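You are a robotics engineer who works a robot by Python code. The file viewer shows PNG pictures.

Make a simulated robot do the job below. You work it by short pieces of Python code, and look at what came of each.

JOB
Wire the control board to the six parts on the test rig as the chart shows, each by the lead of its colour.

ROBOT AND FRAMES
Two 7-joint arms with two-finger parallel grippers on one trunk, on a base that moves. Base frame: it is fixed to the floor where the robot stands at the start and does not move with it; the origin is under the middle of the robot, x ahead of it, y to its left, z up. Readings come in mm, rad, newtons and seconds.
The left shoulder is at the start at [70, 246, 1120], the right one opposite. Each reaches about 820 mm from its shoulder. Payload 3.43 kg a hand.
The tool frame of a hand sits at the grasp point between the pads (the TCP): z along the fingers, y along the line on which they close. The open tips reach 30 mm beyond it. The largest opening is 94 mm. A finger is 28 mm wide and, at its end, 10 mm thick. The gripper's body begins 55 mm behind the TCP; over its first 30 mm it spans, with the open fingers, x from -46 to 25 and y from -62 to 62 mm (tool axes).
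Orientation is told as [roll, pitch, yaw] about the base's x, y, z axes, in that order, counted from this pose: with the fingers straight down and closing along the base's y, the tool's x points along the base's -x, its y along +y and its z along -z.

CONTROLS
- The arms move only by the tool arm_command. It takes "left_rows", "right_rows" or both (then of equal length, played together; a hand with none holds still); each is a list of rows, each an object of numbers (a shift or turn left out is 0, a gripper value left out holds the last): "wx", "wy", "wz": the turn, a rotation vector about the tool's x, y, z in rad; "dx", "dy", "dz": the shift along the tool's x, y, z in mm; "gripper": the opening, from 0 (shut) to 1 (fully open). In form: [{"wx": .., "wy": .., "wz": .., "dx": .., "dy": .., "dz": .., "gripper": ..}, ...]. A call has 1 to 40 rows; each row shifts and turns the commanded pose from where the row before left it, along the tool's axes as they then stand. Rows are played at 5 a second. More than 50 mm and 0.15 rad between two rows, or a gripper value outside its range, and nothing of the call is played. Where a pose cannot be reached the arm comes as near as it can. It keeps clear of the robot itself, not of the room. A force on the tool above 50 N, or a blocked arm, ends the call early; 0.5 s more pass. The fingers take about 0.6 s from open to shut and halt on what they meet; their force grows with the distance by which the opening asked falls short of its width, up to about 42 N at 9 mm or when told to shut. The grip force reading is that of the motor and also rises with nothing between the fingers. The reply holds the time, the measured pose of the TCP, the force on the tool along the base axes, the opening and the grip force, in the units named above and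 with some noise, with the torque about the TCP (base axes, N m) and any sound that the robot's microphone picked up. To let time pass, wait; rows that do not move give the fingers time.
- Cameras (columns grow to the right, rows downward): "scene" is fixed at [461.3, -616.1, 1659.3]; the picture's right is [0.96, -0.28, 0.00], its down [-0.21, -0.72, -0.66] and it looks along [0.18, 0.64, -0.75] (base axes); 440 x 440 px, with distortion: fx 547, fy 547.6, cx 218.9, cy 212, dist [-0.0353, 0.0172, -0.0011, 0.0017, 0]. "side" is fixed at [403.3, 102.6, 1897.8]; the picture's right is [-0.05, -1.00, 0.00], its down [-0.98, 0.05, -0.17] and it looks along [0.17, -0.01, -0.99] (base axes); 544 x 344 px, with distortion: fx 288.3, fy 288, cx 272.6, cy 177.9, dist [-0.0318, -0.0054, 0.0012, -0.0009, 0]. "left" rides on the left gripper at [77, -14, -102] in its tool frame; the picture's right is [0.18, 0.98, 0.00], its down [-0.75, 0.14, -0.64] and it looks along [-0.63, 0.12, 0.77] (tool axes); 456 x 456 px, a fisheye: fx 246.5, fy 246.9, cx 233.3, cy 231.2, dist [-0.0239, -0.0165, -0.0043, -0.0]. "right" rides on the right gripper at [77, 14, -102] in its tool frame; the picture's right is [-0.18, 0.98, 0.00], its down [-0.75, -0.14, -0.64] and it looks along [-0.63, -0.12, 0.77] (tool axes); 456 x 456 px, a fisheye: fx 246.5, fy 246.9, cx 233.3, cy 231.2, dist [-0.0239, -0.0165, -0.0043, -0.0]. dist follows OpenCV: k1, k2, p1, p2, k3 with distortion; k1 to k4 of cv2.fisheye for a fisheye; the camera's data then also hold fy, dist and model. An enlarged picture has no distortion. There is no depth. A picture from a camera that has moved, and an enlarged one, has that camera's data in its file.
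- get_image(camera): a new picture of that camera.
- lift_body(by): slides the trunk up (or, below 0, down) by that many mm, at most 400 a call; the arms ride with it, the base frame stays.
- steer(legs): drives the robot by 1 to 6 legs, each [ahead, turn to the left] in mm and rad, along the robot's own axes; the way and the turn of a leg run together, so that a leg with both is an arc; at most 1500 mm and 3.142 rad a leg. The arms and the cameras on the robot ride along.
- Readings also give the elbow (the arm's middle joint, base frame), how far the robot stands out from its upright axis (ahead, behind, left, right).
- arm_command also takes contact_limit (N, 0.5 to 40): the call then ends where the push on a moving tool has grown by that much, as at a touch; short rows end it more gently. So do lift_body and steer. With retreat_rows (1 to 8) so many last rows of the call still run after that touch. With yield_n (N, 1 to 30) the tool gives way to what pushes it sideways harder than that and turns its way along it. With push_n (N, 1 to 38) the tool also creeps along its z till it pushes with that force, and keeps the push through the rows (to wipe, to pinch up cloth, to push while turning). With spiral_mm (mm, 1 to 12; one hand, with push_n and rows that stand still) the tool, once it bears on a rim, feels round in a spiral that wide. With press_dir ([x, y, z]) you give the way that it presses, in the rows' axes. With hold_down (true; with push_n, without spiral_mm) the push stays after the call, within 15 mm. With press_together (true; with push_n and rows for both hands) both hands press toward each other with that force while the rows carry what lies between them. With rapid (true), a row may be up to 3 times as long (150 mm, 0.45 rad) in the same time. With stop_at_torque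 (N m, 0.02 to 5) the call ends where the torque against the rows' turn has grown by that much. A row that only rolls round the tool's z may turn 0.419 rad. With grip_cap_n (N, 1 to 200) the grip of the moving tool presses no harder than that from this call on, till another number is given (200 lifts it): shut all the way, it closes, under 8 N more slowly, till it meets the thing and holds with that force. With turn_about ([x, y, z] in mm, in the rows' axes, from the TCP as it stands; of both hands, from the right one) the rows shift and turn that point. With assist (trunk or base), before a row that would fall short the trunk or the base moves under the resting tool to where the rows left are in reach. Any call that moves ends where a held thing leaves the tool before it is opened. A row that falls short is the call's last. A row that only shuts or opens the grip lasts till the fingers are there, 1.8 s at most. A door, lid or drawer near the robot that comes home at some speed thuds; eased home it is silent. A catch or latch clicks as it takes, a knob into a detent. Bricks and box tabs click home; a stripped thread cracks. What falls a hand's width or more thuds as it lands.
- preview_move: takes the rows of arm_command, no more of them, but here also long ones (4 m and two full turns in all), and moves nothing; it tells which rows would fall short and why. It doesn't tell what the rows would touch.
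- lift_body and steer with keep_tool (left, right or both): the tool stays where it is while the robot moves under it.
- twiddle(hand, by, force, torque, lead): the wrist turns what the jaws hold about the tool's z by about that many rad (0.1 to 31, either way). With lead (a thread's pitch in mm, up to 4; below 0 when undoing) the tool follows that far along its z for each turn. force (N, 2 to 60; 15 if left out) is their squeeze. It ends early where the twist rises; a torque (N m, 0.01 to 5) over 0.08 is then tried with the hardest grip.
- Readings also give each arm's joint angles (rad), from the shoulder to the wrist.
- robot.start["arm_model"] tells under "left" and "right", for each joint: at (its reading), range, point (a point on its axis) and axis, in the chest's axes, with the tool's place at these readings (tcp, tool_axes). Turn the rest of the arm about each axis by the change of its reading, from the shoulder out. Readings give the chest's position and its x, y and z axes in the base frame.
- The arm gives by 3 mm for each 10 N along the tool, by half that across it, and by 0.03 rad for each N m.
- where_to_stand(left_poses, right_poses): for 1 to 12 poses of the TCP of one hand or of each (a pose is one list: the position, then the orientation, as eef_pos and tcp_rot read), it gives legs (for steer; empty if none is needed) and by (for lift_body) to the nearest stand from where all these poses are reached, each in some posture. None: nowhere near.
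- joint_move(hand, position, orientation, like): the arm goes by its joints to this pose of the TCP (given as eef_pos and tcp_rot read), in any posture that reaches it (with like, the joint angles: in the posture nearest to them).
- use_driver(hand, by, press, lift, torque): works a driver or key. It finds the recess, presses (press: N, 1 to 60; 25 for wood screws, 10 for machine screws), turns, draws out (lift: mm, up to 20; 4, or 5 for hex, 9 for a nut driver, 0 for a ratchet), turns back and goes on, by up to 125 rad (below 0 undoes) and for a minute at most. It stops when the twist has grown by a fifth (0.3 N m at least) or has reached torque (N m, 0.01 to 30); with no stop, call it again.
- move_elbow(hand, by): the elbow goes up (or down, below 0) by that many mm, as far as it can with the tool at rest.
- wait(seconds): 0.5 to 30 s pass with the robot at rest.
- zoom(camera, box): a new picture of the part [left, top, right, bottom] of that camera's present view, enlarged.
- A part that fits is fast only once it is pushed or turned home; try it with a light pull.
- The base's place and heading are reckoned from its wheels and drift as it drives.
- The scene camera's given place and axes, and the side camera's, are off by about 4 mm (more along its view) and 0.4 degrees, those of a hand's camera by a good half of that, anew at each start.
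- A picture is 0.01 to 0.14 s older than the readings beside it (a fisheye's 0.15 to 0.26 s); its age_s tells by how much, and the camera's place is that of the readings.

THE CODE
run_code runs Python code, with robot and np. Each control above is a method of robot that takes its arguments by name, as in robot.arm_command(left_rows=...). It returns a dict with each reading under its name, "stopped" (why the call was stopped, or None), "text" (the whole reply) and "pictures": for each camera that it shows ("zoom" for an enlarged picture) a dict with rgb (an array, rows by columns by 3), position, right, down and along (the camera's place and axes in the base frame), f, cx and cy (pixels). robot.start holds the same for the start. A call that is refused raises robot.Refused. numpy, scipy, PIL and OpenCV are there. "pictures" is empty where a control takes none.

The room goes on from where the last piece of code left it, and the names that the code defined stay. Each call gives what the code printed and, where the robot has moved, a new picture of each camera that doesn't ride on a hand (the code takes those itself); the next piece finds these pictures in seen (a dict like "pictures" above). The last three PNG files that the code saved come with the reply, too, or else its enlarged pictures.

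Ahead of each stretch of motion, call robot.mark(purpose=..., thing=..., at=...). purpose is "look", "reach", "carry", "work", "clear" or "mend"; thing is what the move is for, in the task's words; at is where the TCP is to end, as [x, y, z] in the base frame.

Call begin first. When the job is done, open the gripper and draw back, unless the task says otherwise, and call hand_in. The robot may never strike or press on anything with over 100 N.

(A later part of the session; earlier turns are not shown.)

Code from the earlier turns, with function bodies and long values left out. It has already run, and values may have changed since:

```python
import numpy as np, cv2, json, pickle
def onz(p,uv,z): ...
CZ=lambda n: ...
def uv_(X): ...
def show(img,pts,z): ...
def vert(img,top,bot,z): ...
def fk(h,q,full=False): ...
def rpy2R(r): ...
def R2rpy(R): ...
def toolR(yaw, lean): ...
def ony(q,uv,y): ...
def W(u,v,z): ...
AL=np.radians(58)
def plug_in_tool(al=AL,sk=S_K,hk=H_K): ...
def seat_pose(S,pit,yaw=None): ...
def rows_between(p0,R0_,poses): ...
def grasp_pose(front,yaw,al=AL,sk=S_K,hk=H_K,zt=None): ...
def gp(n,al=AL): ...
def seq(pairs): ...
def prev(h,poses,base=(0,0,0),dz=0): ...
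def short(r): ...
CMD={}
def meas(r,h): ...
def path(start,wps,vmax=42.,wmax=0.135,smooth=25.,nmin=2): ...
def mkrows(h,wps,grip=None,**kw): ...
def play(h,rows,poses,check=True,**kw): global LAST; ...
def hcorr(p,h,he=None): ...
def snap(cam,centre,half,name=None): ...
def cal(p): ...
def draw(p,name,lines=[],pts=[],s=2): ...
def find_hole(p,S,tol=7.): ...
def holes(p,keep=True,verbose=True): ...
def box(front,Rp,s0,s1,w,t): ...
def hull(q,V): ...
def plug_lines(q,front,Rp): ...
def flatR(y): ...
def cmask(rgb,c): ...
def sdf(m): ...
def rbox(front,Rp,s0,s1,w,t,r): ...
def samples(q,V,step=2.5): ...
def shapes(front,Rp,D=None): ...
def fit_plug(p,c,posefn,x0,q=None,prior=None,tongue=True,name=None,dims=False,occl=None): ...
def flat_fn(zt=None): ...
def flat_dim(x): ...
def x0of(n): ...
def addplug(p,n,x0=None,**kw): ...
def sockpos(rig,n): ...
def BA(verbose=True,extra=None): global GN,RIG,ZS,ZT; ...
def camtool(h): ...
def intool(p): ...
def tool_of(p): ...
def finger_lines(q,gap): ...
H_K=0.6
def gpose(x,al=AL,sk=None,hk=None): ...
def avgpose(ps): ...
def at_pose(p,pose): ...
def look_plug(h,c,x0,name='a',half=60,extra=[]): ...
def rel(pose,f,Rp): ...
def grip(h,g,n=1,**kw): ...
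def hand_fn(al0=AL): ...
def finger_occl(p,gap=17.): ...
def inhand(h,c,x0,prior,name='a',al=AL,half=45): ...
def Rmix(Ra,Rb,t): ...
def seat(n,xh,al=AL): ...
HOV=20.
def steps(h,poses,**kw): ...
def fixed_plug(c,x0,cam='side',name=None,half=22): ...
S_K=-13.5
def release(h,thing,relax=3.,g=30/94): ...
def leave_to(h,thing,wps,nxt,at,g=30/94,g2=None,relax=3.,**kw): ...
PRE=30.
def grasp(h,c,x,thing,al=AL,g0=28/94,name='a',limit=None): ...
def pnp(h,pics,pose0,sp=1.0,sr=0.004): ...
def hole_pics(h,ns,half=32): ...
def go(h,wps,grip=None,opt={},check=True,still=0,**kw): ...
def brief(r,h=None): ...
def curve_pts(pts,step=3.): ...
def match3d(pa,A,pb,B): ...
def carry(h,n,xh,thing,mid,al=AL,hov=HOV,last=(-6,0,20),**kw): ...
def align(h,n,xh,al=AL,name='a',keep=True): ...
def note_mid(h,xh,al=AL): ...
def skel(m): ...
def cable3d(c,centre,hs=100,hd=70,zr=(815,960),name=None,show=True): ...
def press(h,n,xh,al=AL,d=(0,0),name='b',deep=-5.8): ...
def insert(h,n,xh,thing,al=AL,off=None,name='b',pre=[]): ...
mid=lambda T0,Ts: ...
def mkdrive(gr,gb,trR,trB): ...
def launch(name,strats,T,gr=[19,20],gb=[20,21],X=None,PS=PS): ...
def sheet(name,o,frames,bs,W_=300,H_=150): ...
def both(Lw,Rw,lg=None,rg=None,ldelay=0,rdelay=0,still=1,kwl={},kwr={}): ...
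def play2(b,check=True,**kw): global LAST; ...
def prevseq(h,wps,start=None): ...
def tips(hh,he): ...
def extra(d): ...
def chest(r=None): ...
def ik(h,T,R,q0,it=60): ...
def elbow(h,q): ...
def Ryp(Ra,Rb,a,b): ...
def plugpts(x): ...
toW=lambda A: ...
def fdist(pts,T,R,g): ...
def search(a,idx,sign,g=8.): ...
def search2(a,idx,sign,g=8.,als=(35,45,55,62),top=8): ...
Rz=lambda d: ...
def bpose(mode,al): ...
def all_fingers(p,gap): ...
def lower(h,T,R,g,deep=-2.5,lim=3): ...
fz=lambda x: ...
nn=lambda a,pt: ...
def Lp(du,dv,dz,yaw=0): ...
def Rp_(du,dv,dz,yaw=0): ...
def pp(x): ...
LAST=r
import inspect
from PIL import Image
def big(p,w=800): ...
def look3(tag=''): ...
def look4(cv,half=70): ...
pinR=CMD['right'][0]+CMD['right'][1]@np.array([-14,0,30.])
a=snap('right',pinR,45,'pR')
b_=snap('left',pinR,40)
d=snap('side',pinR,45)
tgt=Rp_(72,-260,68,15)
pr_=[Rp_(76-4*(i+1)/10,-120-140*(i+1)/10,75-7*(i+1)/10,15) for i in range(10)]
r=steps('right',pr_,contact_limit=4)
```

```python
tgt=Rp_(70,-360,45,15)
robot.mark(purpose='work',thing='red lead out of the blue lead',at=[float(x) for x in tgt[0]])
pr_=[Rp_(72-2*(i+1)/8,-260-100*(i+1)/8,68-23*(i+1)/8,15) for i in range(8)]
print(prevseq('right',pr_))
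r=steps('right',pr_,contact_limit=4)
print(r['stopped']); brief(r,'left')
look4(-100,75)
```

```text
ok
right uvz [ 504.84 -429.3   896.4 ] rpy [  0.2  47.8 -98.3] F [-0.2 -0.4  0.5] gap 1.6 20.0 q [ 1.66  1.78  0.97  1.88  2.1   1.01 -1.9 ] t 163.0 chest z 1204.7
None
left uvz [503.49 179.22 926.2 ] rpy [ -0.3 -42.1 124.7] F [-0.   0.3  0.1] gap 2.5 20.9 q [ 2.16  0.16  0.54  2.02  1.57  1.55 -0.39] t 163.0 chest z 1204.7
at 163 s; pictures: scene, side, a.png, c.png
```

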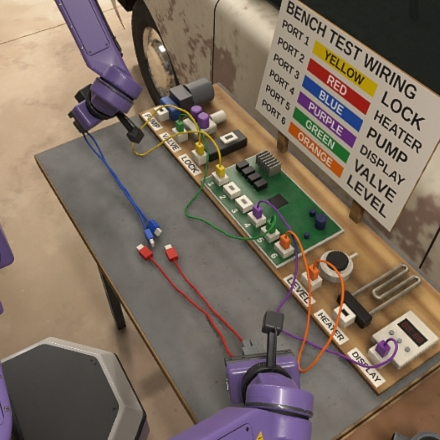

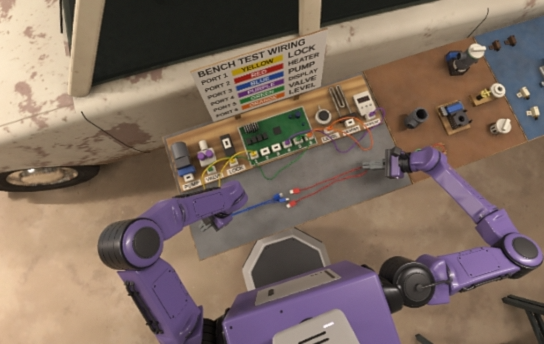

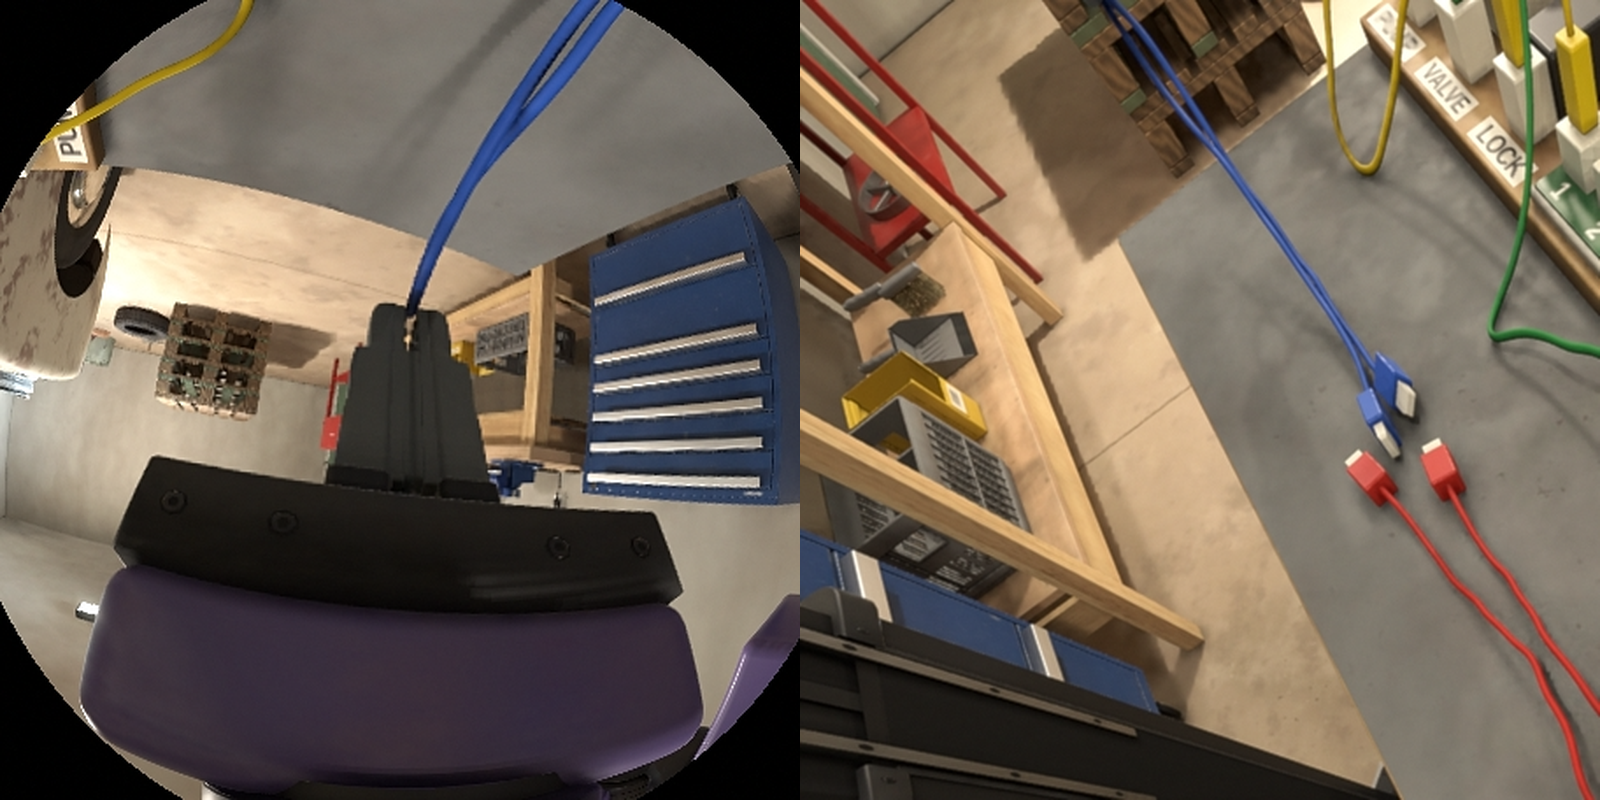

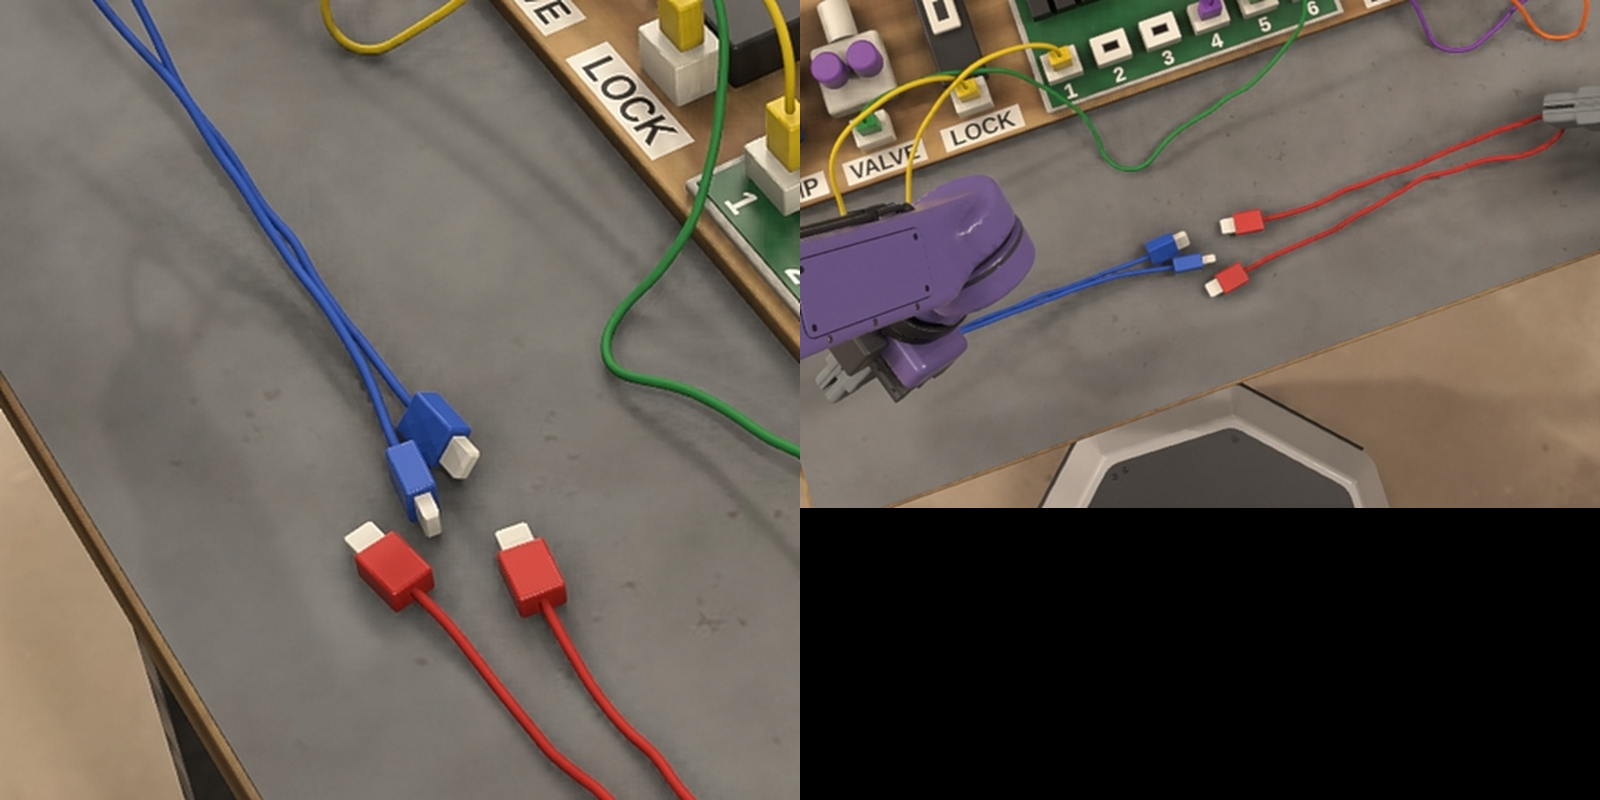

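```python
pin=CMD['left'][0]+CMD['left'][1]@np.array([14,0,30.])
cen=pin+W(0,-50,-10)
a=snap('left',cen,120,'uL'); c=snap('scene',cen,42,'uS'); d=snap('side',cen,46,'uD'); b_=snap('right',cen,38,'uR')
im=Image.new('RGB',(1600,800)); im.paste(big(a),(0,0)); im.paste(big(b_),(800,0)); im.save('a.png')
im=Image.new('RGB',(1600,800)); im.paste(big(c),(0,0)); im.paste(big(d),(800,0)); im.save('c.png')
e=snap('right',W(500,-40,830),38); f=snap('scene',W(500,-40,830),37)
im=Image.new('RGB',(1600,800)); im.paste(big(e),(0,0)); im.paste(big(f),(800,0)); im.save('b.png')
```

```text
at 163 s; pictures: a.png, c.png, b.png
```

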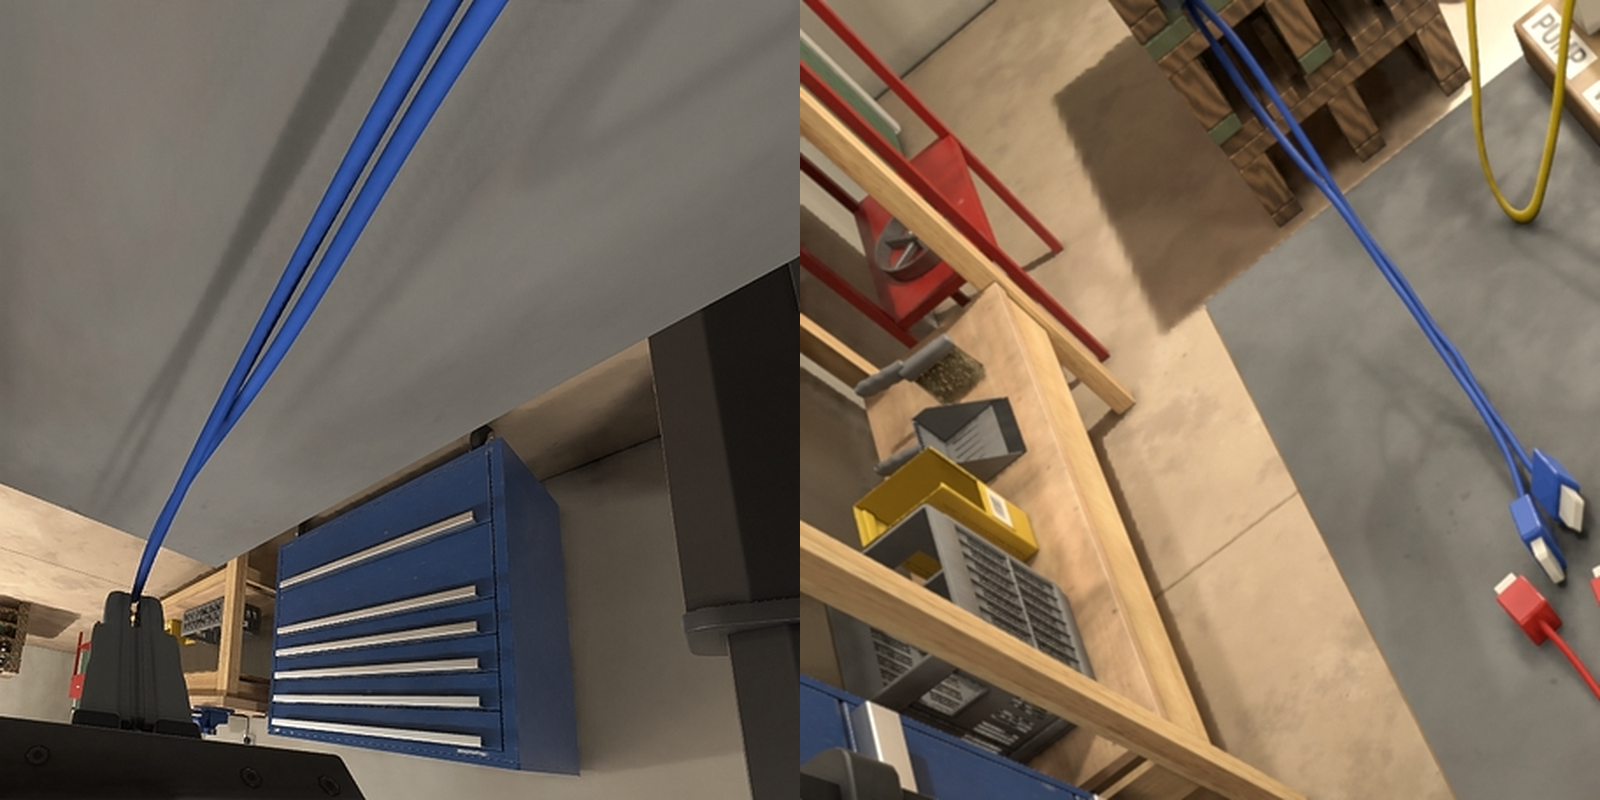

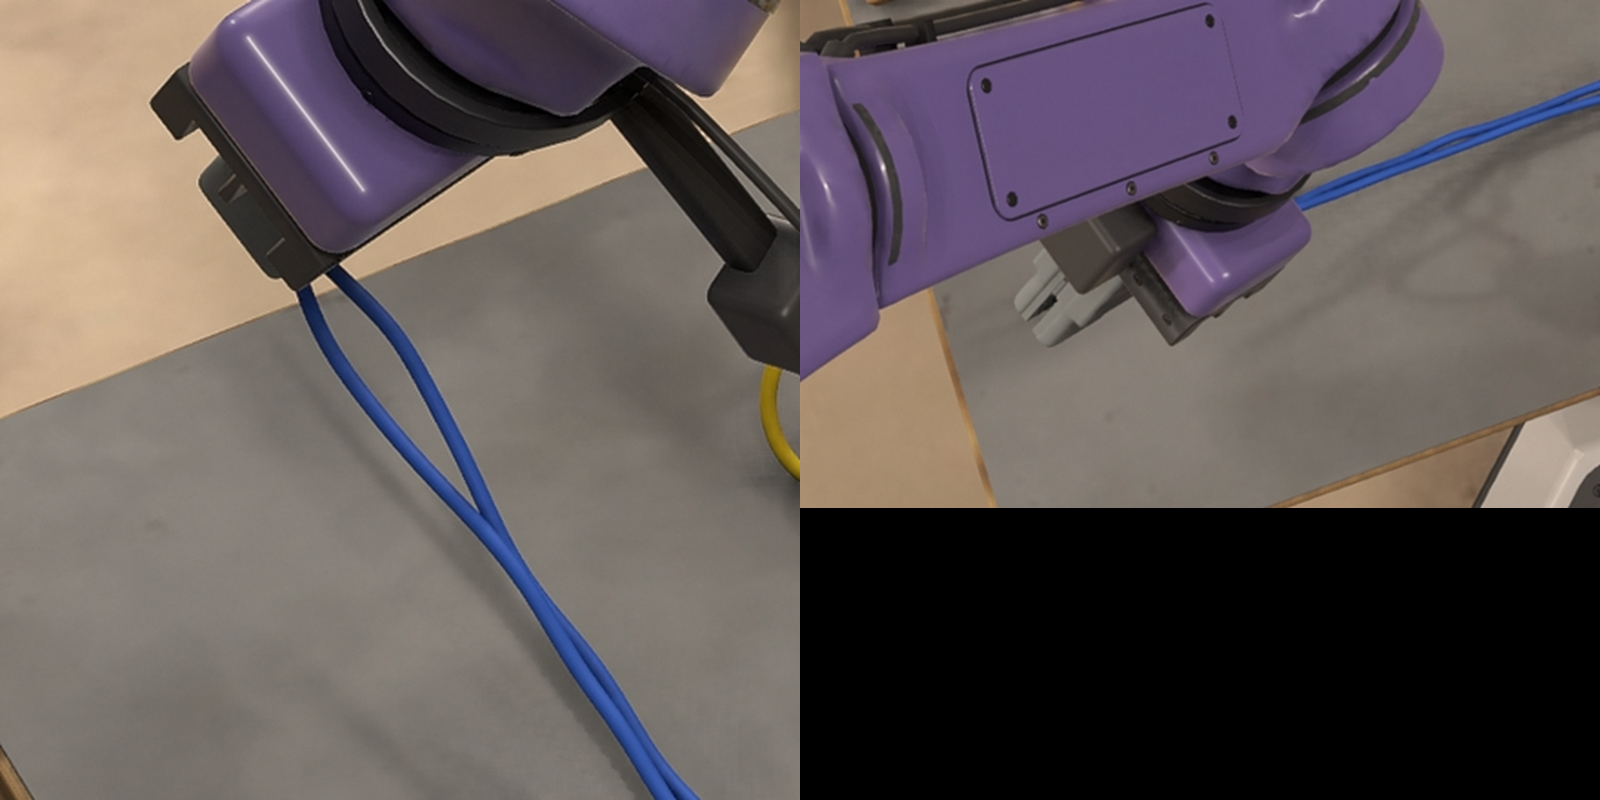

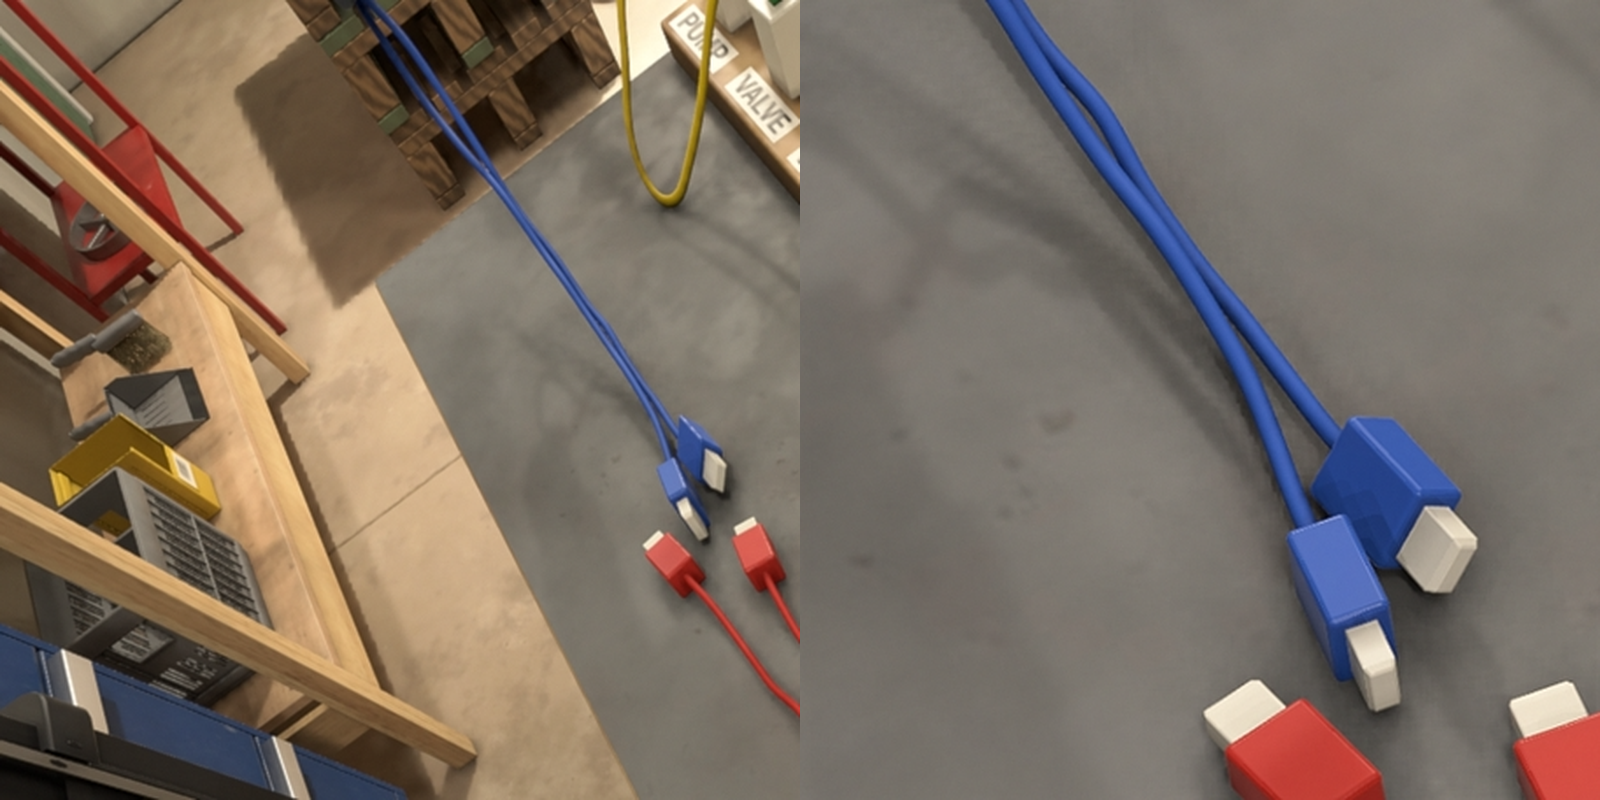

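```python
ss=lambda t: 3*t*t-2*t**3
N=9
pl_=[Lp(45-15*ss(min(1,t*1.3)),24*t,75-73*ss(t)**1.15,-35+37*ss(min(1,t*1.25))) for t in [(i+1)/N for i in range(N)]]
pr_=[Rp_(70,-360-32*ss(t),45-43*ss(t),15) for t in [(i+1)/N for i in range(N)]]
robot.mark(purpose='carry',thing='blue and red leads, laid down apart',at=[float(x) for x in pl_[-1][0]])
b=(rows_between(*CMD['left'],pl_),rows_between(*CMD['right'],pr_),pl_[-1],pr_[-1])
r=play2(b)
print(r['stopped'])
e=snap('scene',W(490,70,825),75); f=snap('scene',W(500,-80,825),37); d=snap('side',W(500,-80,825),60)
im=Image.new('RGB',(1600,800)); im.paste(big(e),(0,0)); im.paste(big(f),(800,0)); im.save('b.png'); big(d).save('c.png')
```

```text
left uvz [493.02 206.35 853.4 ] rpy [ -0.5 -41.9 162. ] F [-0.8 -1.   0.3] gap 2.4 21.2 q [ 1.9   0.36  0.48  1.79  1.74  1.5  -0.12] t 165.5 chest z 1204.7
right uvz [ 503.71 -463.09  852.4 ] rpy [  0.2  47.8 -98.3] F [ 0.6 -0.1  0. ] gap 1.6 20.5 q [ 1.67  1.68  0.82  1.69  2.3   1.   -2.13] t 165.5 chest z 1204.7
None
at 165 s; pictures: scene, side, b.png, c.png
```

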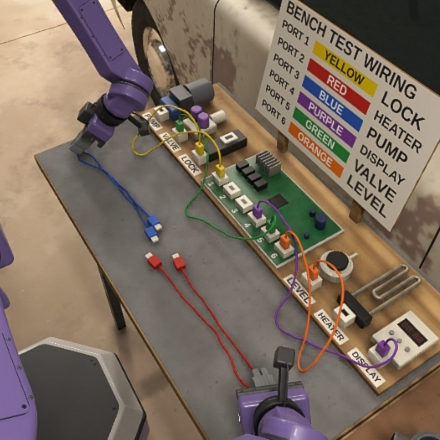

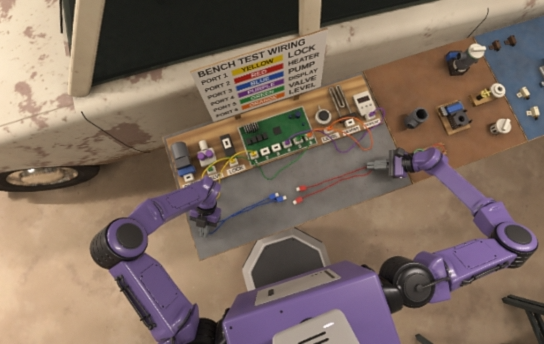

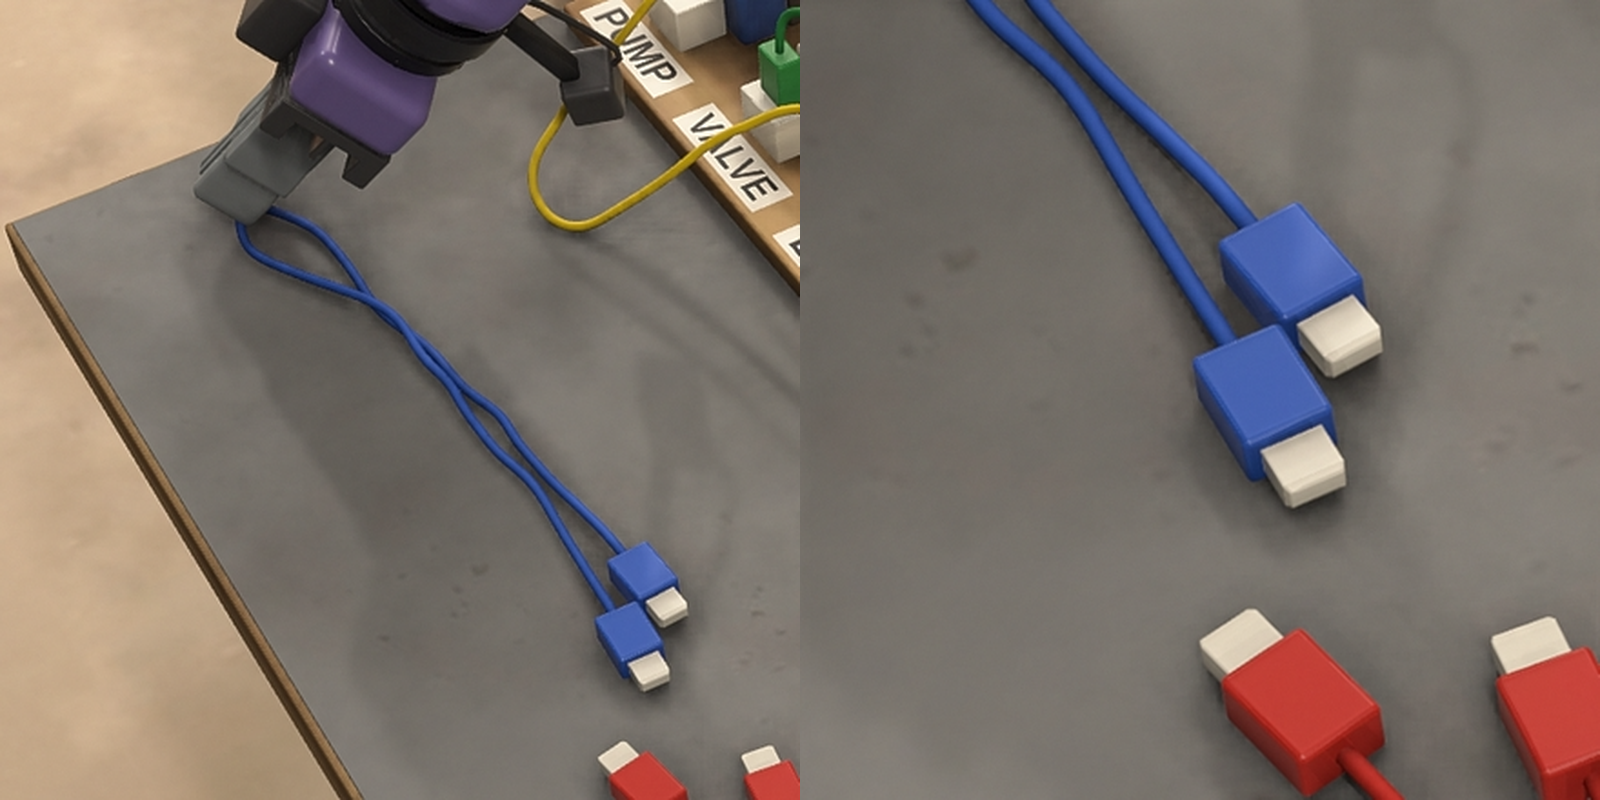

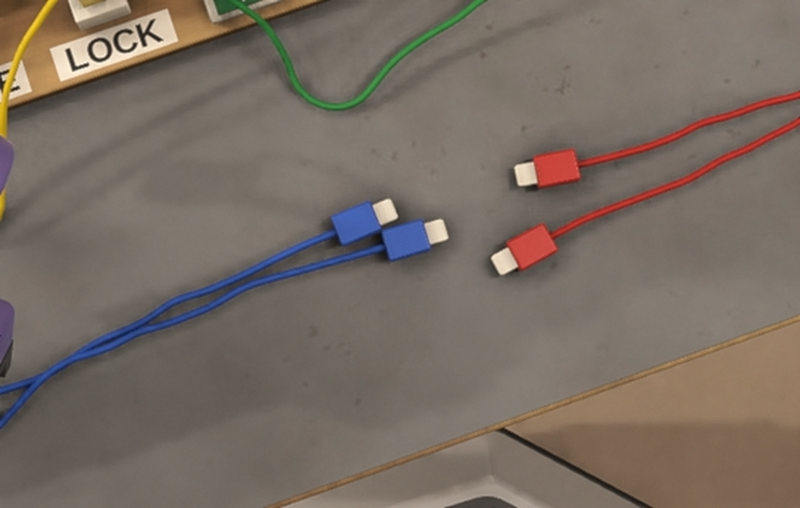

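```python
robot.mark(purpose='clear',thing='blue and red leads',at=[float(x) for x in CMD['left'][0]])
b=([dict(gripper=13/94),dict(dx=0.)],[dict(gripper=13/94),dict(dx=0.)],CMD['left'],CMD['right'])
r=play2(b,check=False,grip_cap_n=200)
print(r['text'])
e=snap('scene',W(490,70,825),75); f=snap('scene',W(500,-80,825),37); d=snap('side',W(500,-80,825),46)
im=Image.new('RGB',(1600,800)); im.paste(big(e),(0,0)); im.paste(big(f),(800,0)); im.save('b.png'); big(d).save('c.png')
```

```text
left uvz [493.16 206.1  853.4 ] rpy [ -0.5 -41.9 162. ] F [-0.8  0.  -0.2] gap 13.4 0.1 q [ 1.9   0.36  0.48  1.79  1.74  1.5  -0.12] t 166.2 chest z 1204.7
right uvz [ 503.81 -463.44  851.9 ] rpy [  0.1  47.8 -98.3] F [0.6 0.7 0.1] gap 12.6 0.0 q [ 1.67  1.68  0.82  1.69  2.3   1.   -2.13] t 166.2 chest z 1204.7
time_s: 166.2
left_eef_pos: [413.4, 338.8, 853.4]
left_tcp_rot: [-0.008, -0.731, 2.827]
left_wrist_force: [-0.8, -0.2, -0.2]
left_mean force: [0.05, -0.15, 0.17]
left_torque: [-0.01, 0.02, 0.0]
left_finger_gap: 13.4
left_finger_force: 0.1
left_joint angles: [1.902, 0.361, 0.48, 1.787, 1.74, 1.499, -0.12]
left_elbow: [389.3, 426.2, 1268.3]
right_eef_pos: [615.5, -299.6, 851.9]
right_tcp_rot: [0.001, 0.834, -1.715]
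right_wrist_force: [0.4, 0.8, 0.1]
right_mean force: [0.26, -0.09, -0.01]
right_torque: [0.0, -0.01, -0.01]
right_finger_gap: 12.6
right_finger_force: 0.0
right_joint angles: [1.67, 1.679, 0.82, 1.689, 2.297, 0.997, -2.129]
right_elbow: [330.3, -485.8, 1185.3]
left joints allow a turn about the tool's z of: [2.793, -3.491]
right joints allow a turn about the tool's z of: [5.061, -0.873]
trunk travel left (down, up): [-785.0, 55.0]
robot x, y, heading: [139.7, 14.1, 0.246]
stands out: [507.0, 272.0, 408.0, 614.0]
chest position: [139.9, 17.9, 1204.7]
chest axes: [[0.9699, 0.2436, -0.0001], [-0.2436, 0.9699, 0.0002], [0.0002, -0.0002, 1.0]]
at 166 s; pictures: scene, side, b.png, c.png
```

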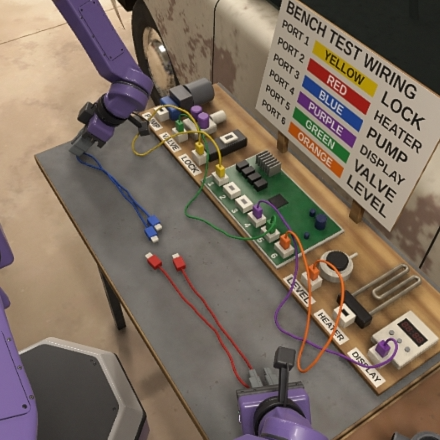

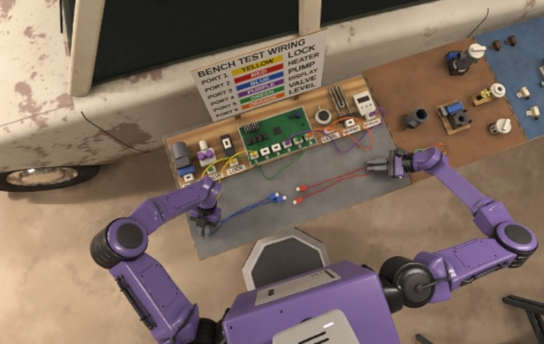

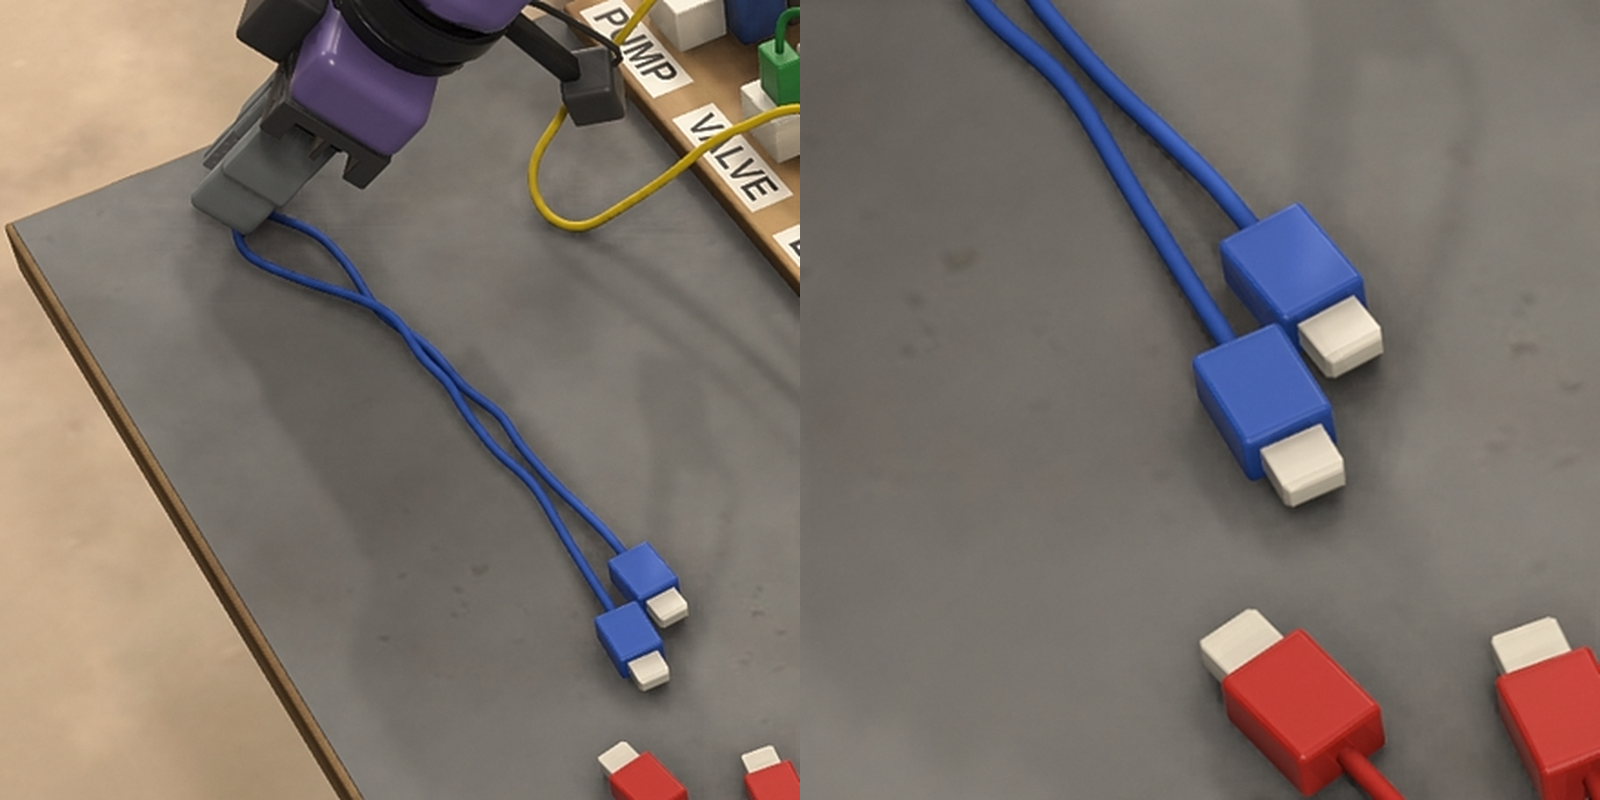

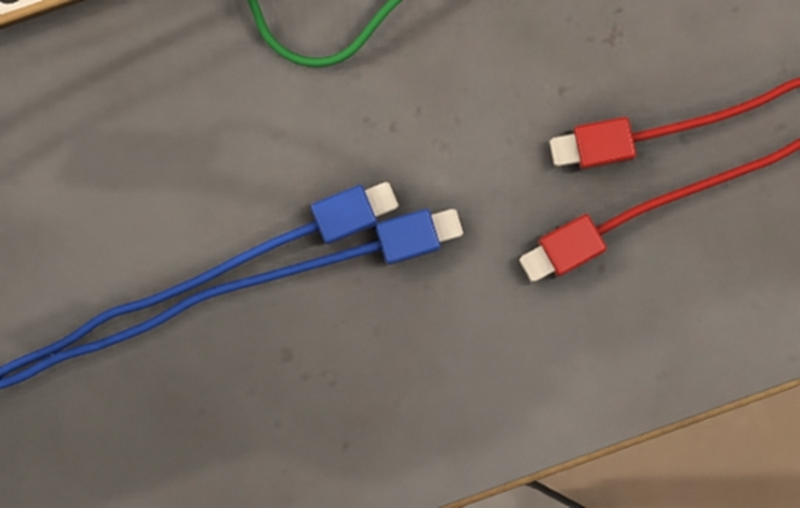

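```python
print(S_K,H_K,np.degrees(AL),HOV,PRE)
q=cal(d); sc=d['rgb'].shape[1]/800
def pz(px,py,z): return uv_(onz(q,np.array([px*sc,py*sc]),z))
for nm,pts in dict(Bf=[(368,203),(318,224)],Bn=[(435,229),(382,243)],Rf=[(577,147),(631,139)],Rn=[(548,259),(598,234)]).items():
    a_,b_=[pz(*p_,832) for p_ in pts]; print(nm,a_,np.degrees(np.arctan2(*(a_-b_)[1::-1])))
print([pz(*p_,824)[:2].round(1).tolist() for p_ in [(375,247),(330,259),(290,270),(250,280),(210,293)]])
print([pz(*p_,824)[:2].round(1).tolist() for p_ in [(312,229),(280,240),(240,260),(200,280)]])
```

```text
-13.5 0.6 58.00000000000001 20.0 30.0
Bf [527.19 -73.02 832.  ] -86.62689266019599
Bn [507.17 -96.21 832.  ] -94.67762387200851
Rf [ 520.02 -165.6   832.  ] 78.99054751231934
Rn [ 479.09 -137.19  832.  ] 96.9258454075981
[[509.2, -69.9], [510.7, -50.0], [512.0, -32.3], [513.7, -14.7], [514.1, 3.2]]
[[525.5, -47.0], [525.6, -32.5], [523.2, -13.5], [520.8, 5.5]]
at 166 s; pictures: none, as the robot has not moved
```

```python
xRf=fixed_plug('R',[520,-165.6,79.],'side'); xRf2=fixed_plug('R',xRf,'scene')
xRn=fixed_plug('R',[479,-137,97.],'side'); xRn2=fixed_plug('R',xRn,'scene')
xBf=np.array([527.2,-73,-86.6]); xBn=np.array([507.2,-96.2,-94.7])
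e=snap('scene',W(505,70,825),37); d2=snap('side',W(505,70,825),28)
im=Image.new('RGB',(1600,800)); im.paste(big(e),(0,0)); im.paste(big(d2),(800,0)); im.save('b.png')
p=snap('side',W(515,-70,826),22); q=cal(p)
draw(p,'c',lines=[hull(q,V) for x_ in (xBf,xBn) for V in shapes(*flat_fn()(x_))])
```

```text
side plug [ 520.35 -166.48   81.  ] 0.18 0.95
scene plug [ 520.38 -166.71   80.84] 0.14 0.93
side plug [ 479.64 -138.17   98.36] 0.26 0.78
scene plug [ 479.95 -138.64   97.79] 0.1 0.89
at 166 s; pictures: b.png, c.png
```

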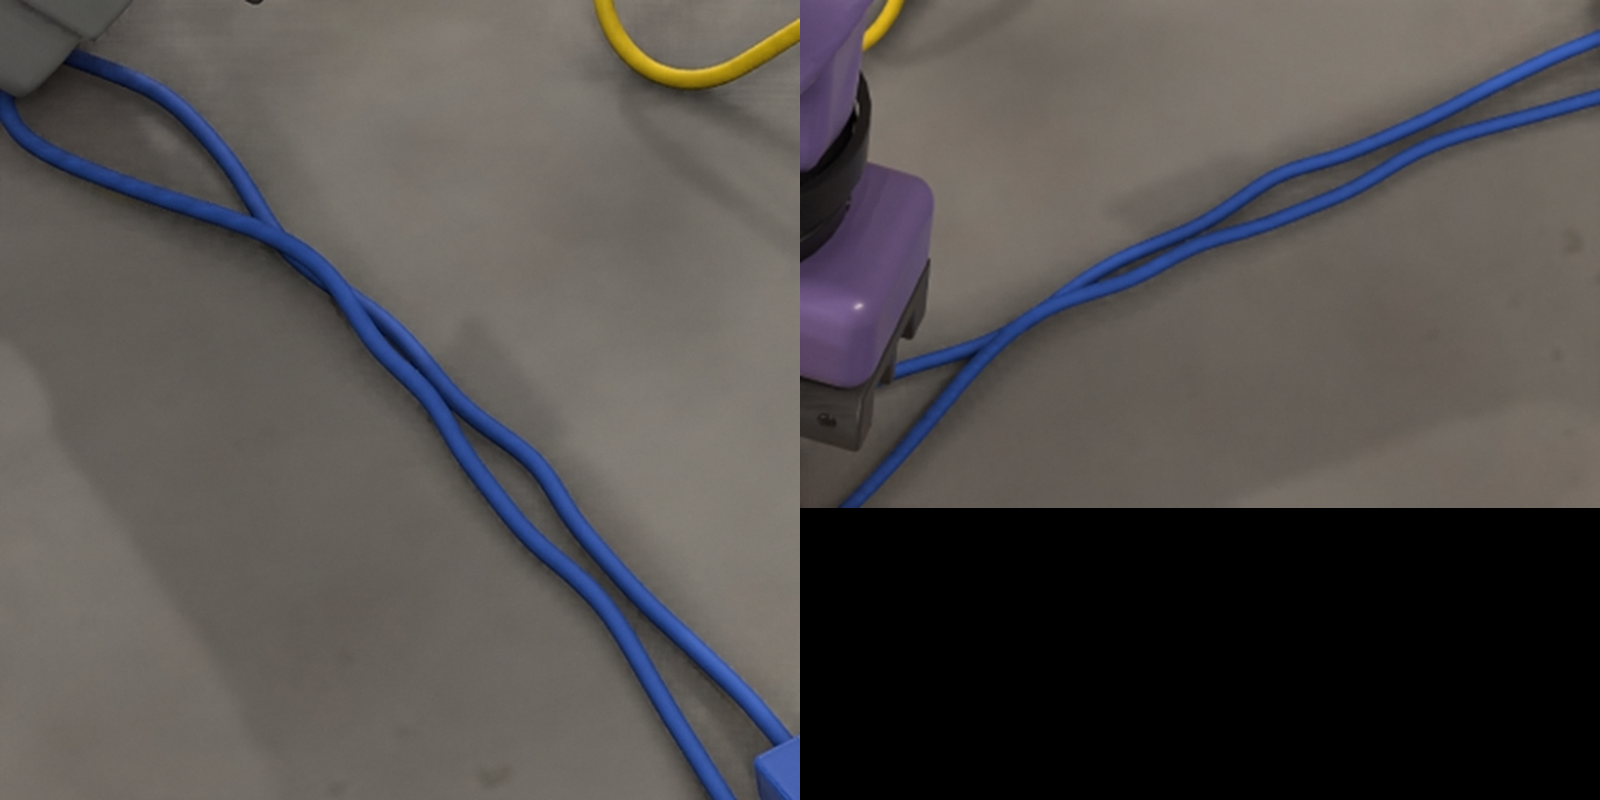

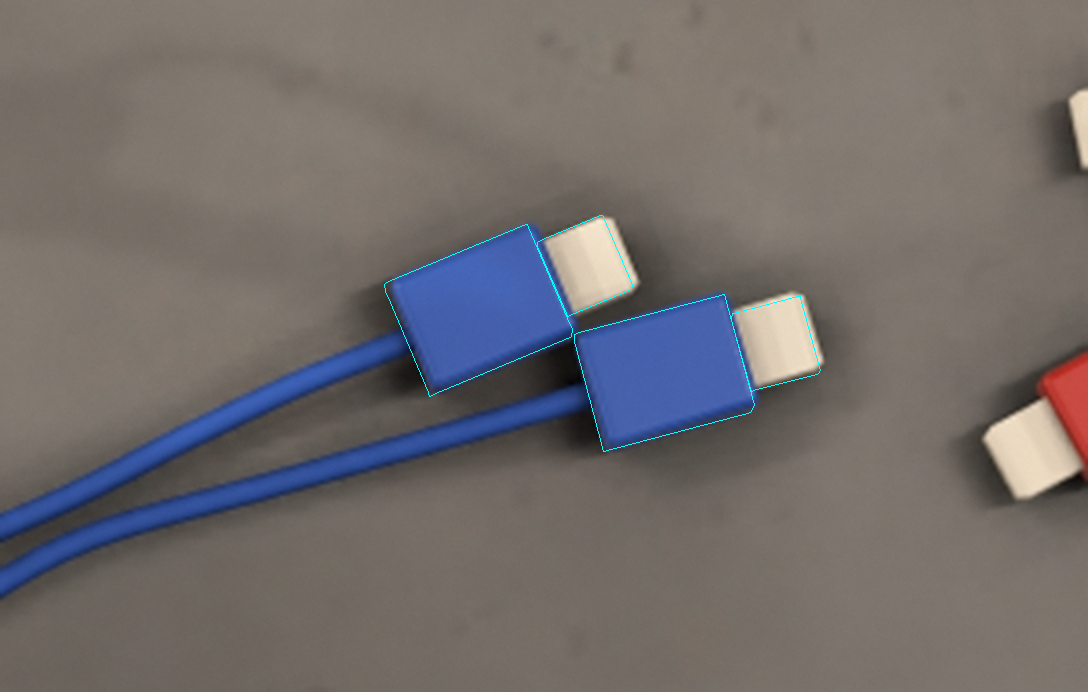

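```python
xBf=np.array([527.3,-73.4,-86.8])
def dog(x,back,lat,up):
    T,R=gpose(x); a=np.radians(x[2]); return (T+W(-back*np.cos(a)-lat*np.sin(a),-back*np.sin(a)+lat*np.cos(a),up),R)
Tp,Rp=dog(xBf,21,10.5,28)
T0,R0=CMD['left']; print(np.degrees(R2rpy(R0)),np.degrees(R2rpy(Rp)),uv_(Tp))
wps=[(T0+W(0,-4,36),Ryp(R0,Rp,.03,.10)),(W(510,95,905),Ryp(R0,Rp,.55,.55)),(Tp+W(-2,14,10),Ryp(R0,Rp,.96,.95)),(Tp,Rp)]
rows,poses=mkrows('left',wps,[13/94,20/94,26/94,26/94])
print(len(rows),robot.preview_move(left_rows=rows)['text'])
for T,R in poses: print(uv_(T).round(0),'cam',uv_(T+R@[77,-14,-102]).round(0),'low',round(min((T+R@[sx,0,30])[2] for sx in(-14,14))),'wrist',uv_(T+R@[0,0,-135]).round(0))
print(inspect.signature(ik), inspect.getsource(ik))
```

```text
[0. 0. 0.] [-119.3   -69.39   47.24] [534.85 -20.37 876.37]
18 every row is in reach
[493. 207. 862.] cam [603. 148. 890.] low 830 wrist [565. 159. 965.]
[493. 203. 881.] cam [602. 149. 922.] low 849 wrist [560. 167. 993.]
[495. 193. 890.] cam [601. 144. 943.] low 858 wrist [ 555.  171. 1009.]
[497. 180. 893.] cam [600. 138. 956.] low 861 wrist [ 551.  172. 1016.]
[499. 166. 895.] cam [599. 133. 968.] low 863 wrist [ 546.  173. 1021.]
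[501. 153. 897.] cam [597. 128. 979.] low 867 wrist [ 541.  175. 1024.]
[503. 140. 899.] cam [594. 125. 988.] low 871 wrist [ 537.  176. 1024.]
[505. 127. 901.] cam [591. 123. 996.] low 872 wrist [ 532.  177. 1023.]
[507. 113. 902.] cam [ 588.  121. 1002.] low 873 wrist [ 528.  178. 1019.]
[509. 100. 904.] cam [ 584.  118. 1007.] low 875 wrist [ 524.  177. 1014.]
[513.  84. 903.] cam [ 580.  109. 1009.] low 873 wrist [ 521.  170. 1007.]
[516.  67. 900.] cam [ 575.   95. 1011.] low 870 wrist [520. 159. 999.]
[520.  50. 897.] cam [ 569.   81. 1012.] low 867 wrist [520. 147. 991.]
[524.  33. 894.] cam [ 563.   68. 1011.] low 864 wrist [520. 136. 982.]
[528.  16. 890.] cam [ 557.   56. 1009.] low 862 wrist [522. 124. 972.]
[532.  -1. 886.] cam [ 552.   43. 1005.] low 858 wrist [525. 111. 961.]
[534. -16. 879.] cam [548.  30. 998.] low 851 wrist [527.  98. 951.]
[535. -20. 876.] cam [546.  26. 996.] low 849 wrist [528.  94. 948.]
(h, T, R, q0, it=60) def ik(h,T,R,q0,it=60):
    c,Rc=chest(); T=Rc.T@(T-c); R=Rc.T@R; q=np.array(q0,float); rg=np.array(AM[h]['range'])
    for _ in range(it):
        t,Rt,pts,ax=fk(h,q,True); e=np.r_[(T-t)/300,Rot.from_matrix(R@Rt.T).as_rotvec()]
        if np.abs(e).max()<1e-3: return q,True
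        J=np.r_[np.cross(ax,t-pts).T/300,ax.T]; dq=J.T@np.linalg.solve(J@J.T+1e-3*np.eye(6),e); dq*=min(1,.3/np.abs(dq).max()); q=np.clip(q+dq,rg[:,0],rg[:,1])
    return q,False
at 166 s; pictures: scene, side
```

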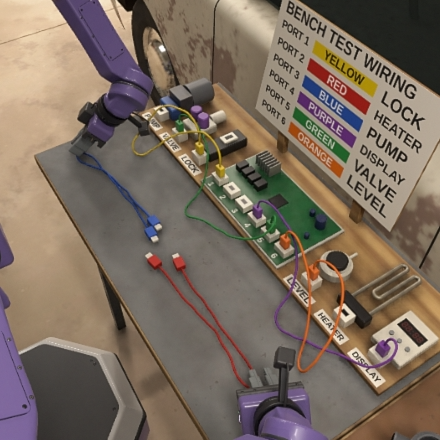

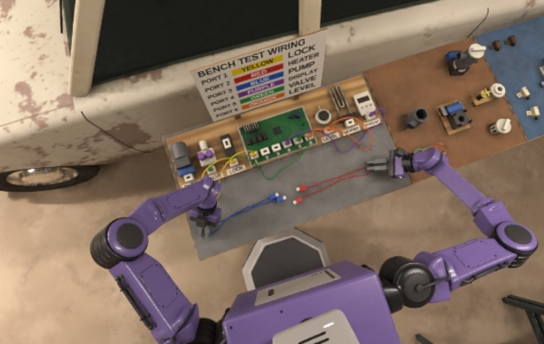

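```python
R0=np.diag([-1.,1.,-1.])
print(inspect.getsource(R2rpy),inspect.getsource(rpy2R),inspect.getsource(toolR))
Tp,Rq=dog(xBf,21,10.5,28)
T0,Rc0=CMD['left']; print(np.degrees(R2rpy(Rc0)),np.degrees(R2rpy(Rq)),uv_(Tp))
wps=[(T0+W(0,-4,36),Ryp(Rc0,Rq,.03,.10)),(W(510,95,905),Ryp(Rc0,Rq,.55,.55)),(Tp+W(-2,14,10),Ryp(Rc0,Rq,.96,.95)),(Tp,Rq)]
rows,poses=mkrows('left',wps,[13/94,20/94,26/94,26/94])
print(len(rows),robot.preview_move(left_rows=rows)['text'])
qq=np.array(LAST['left_joint angles'])
for T_,R_ in poses:
    qq,ok=ik('left',T_,R_,qq)
    print(uv_(T_).round(0),'cam',uv_(T_+R_@[77,-14,-102]).round(0),'low',round(min((T_+R_@[sx,0,30])[2] for sx in(-14,14))),'wrist',uv_(T_+R_@[0,0,-135]).round(0),qq.round(2),ok)
```

```text
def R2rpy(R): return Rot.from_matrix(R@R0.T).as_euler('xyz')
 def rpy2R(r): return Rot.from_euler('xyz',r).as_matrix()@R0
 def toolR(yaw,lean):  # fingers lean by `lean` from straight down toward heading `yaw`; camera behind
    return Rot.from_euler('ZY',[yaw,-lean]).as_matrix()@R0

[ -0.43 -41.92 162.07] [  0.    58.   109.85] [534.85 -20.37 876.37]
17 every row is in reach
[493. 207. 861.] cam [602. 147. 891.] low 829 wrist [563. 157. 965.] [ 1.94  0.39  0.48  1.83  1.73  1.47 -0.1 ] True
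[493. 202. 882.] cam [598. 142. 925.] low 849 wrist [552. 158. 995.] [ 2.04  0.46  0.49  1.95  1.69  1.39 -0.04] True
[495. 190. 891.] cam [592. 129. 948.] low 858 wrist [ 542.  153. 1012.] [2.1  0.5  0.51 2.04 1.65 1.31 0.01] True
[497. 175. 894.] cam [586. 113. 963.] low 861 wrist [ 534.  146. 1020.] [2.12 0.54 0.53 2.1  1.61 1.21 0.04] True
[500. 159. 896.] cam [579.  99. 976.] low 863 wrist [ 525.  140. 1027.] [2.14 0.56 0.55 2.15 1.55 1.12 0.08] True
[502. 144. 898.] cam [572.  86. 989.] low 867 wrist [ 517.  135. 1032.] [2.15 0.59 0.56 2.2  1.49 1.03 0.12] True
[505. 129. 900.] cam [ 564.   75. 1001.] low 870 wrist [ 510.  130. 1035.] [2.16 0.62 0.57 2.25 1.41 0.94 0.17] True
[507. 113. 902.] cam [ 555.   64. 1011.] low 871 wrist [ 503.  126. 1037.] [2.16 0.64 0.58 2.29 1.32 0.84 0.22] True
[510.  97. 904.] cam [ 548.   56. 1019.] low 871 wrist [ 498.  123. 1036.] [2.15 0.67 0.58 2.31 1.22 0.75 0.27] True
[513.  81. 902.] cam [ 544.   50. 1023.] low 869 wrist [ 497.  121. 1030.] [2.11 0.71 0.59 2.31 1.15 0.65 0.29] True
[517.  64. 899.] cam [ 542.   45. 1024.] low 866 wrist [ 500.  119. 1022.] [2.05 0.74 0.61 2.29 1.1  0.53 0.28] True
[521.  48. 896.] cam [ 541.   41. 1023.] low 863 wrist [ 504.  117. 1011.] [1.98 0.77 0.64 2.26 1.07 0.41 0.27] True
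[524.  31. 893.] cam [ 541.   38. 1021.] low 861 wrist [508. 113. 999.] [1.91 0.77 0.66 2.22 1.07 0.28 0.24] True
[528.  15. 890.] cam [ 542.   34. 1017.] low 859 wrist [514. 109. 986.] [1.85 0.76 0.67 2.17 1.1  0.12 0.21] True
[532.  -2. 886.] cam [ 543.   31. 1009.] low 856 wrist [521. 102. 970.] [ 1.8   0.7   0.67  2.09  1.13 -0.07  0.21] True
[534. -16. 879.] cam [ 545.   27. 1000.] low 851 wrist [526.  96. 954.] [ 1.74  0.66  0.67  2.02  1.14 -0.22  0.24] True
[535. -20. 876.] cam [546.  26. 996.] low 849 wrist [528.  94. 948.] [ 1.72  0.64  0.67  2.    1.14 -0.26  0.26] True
at 166 s; pictures: scene, side
```

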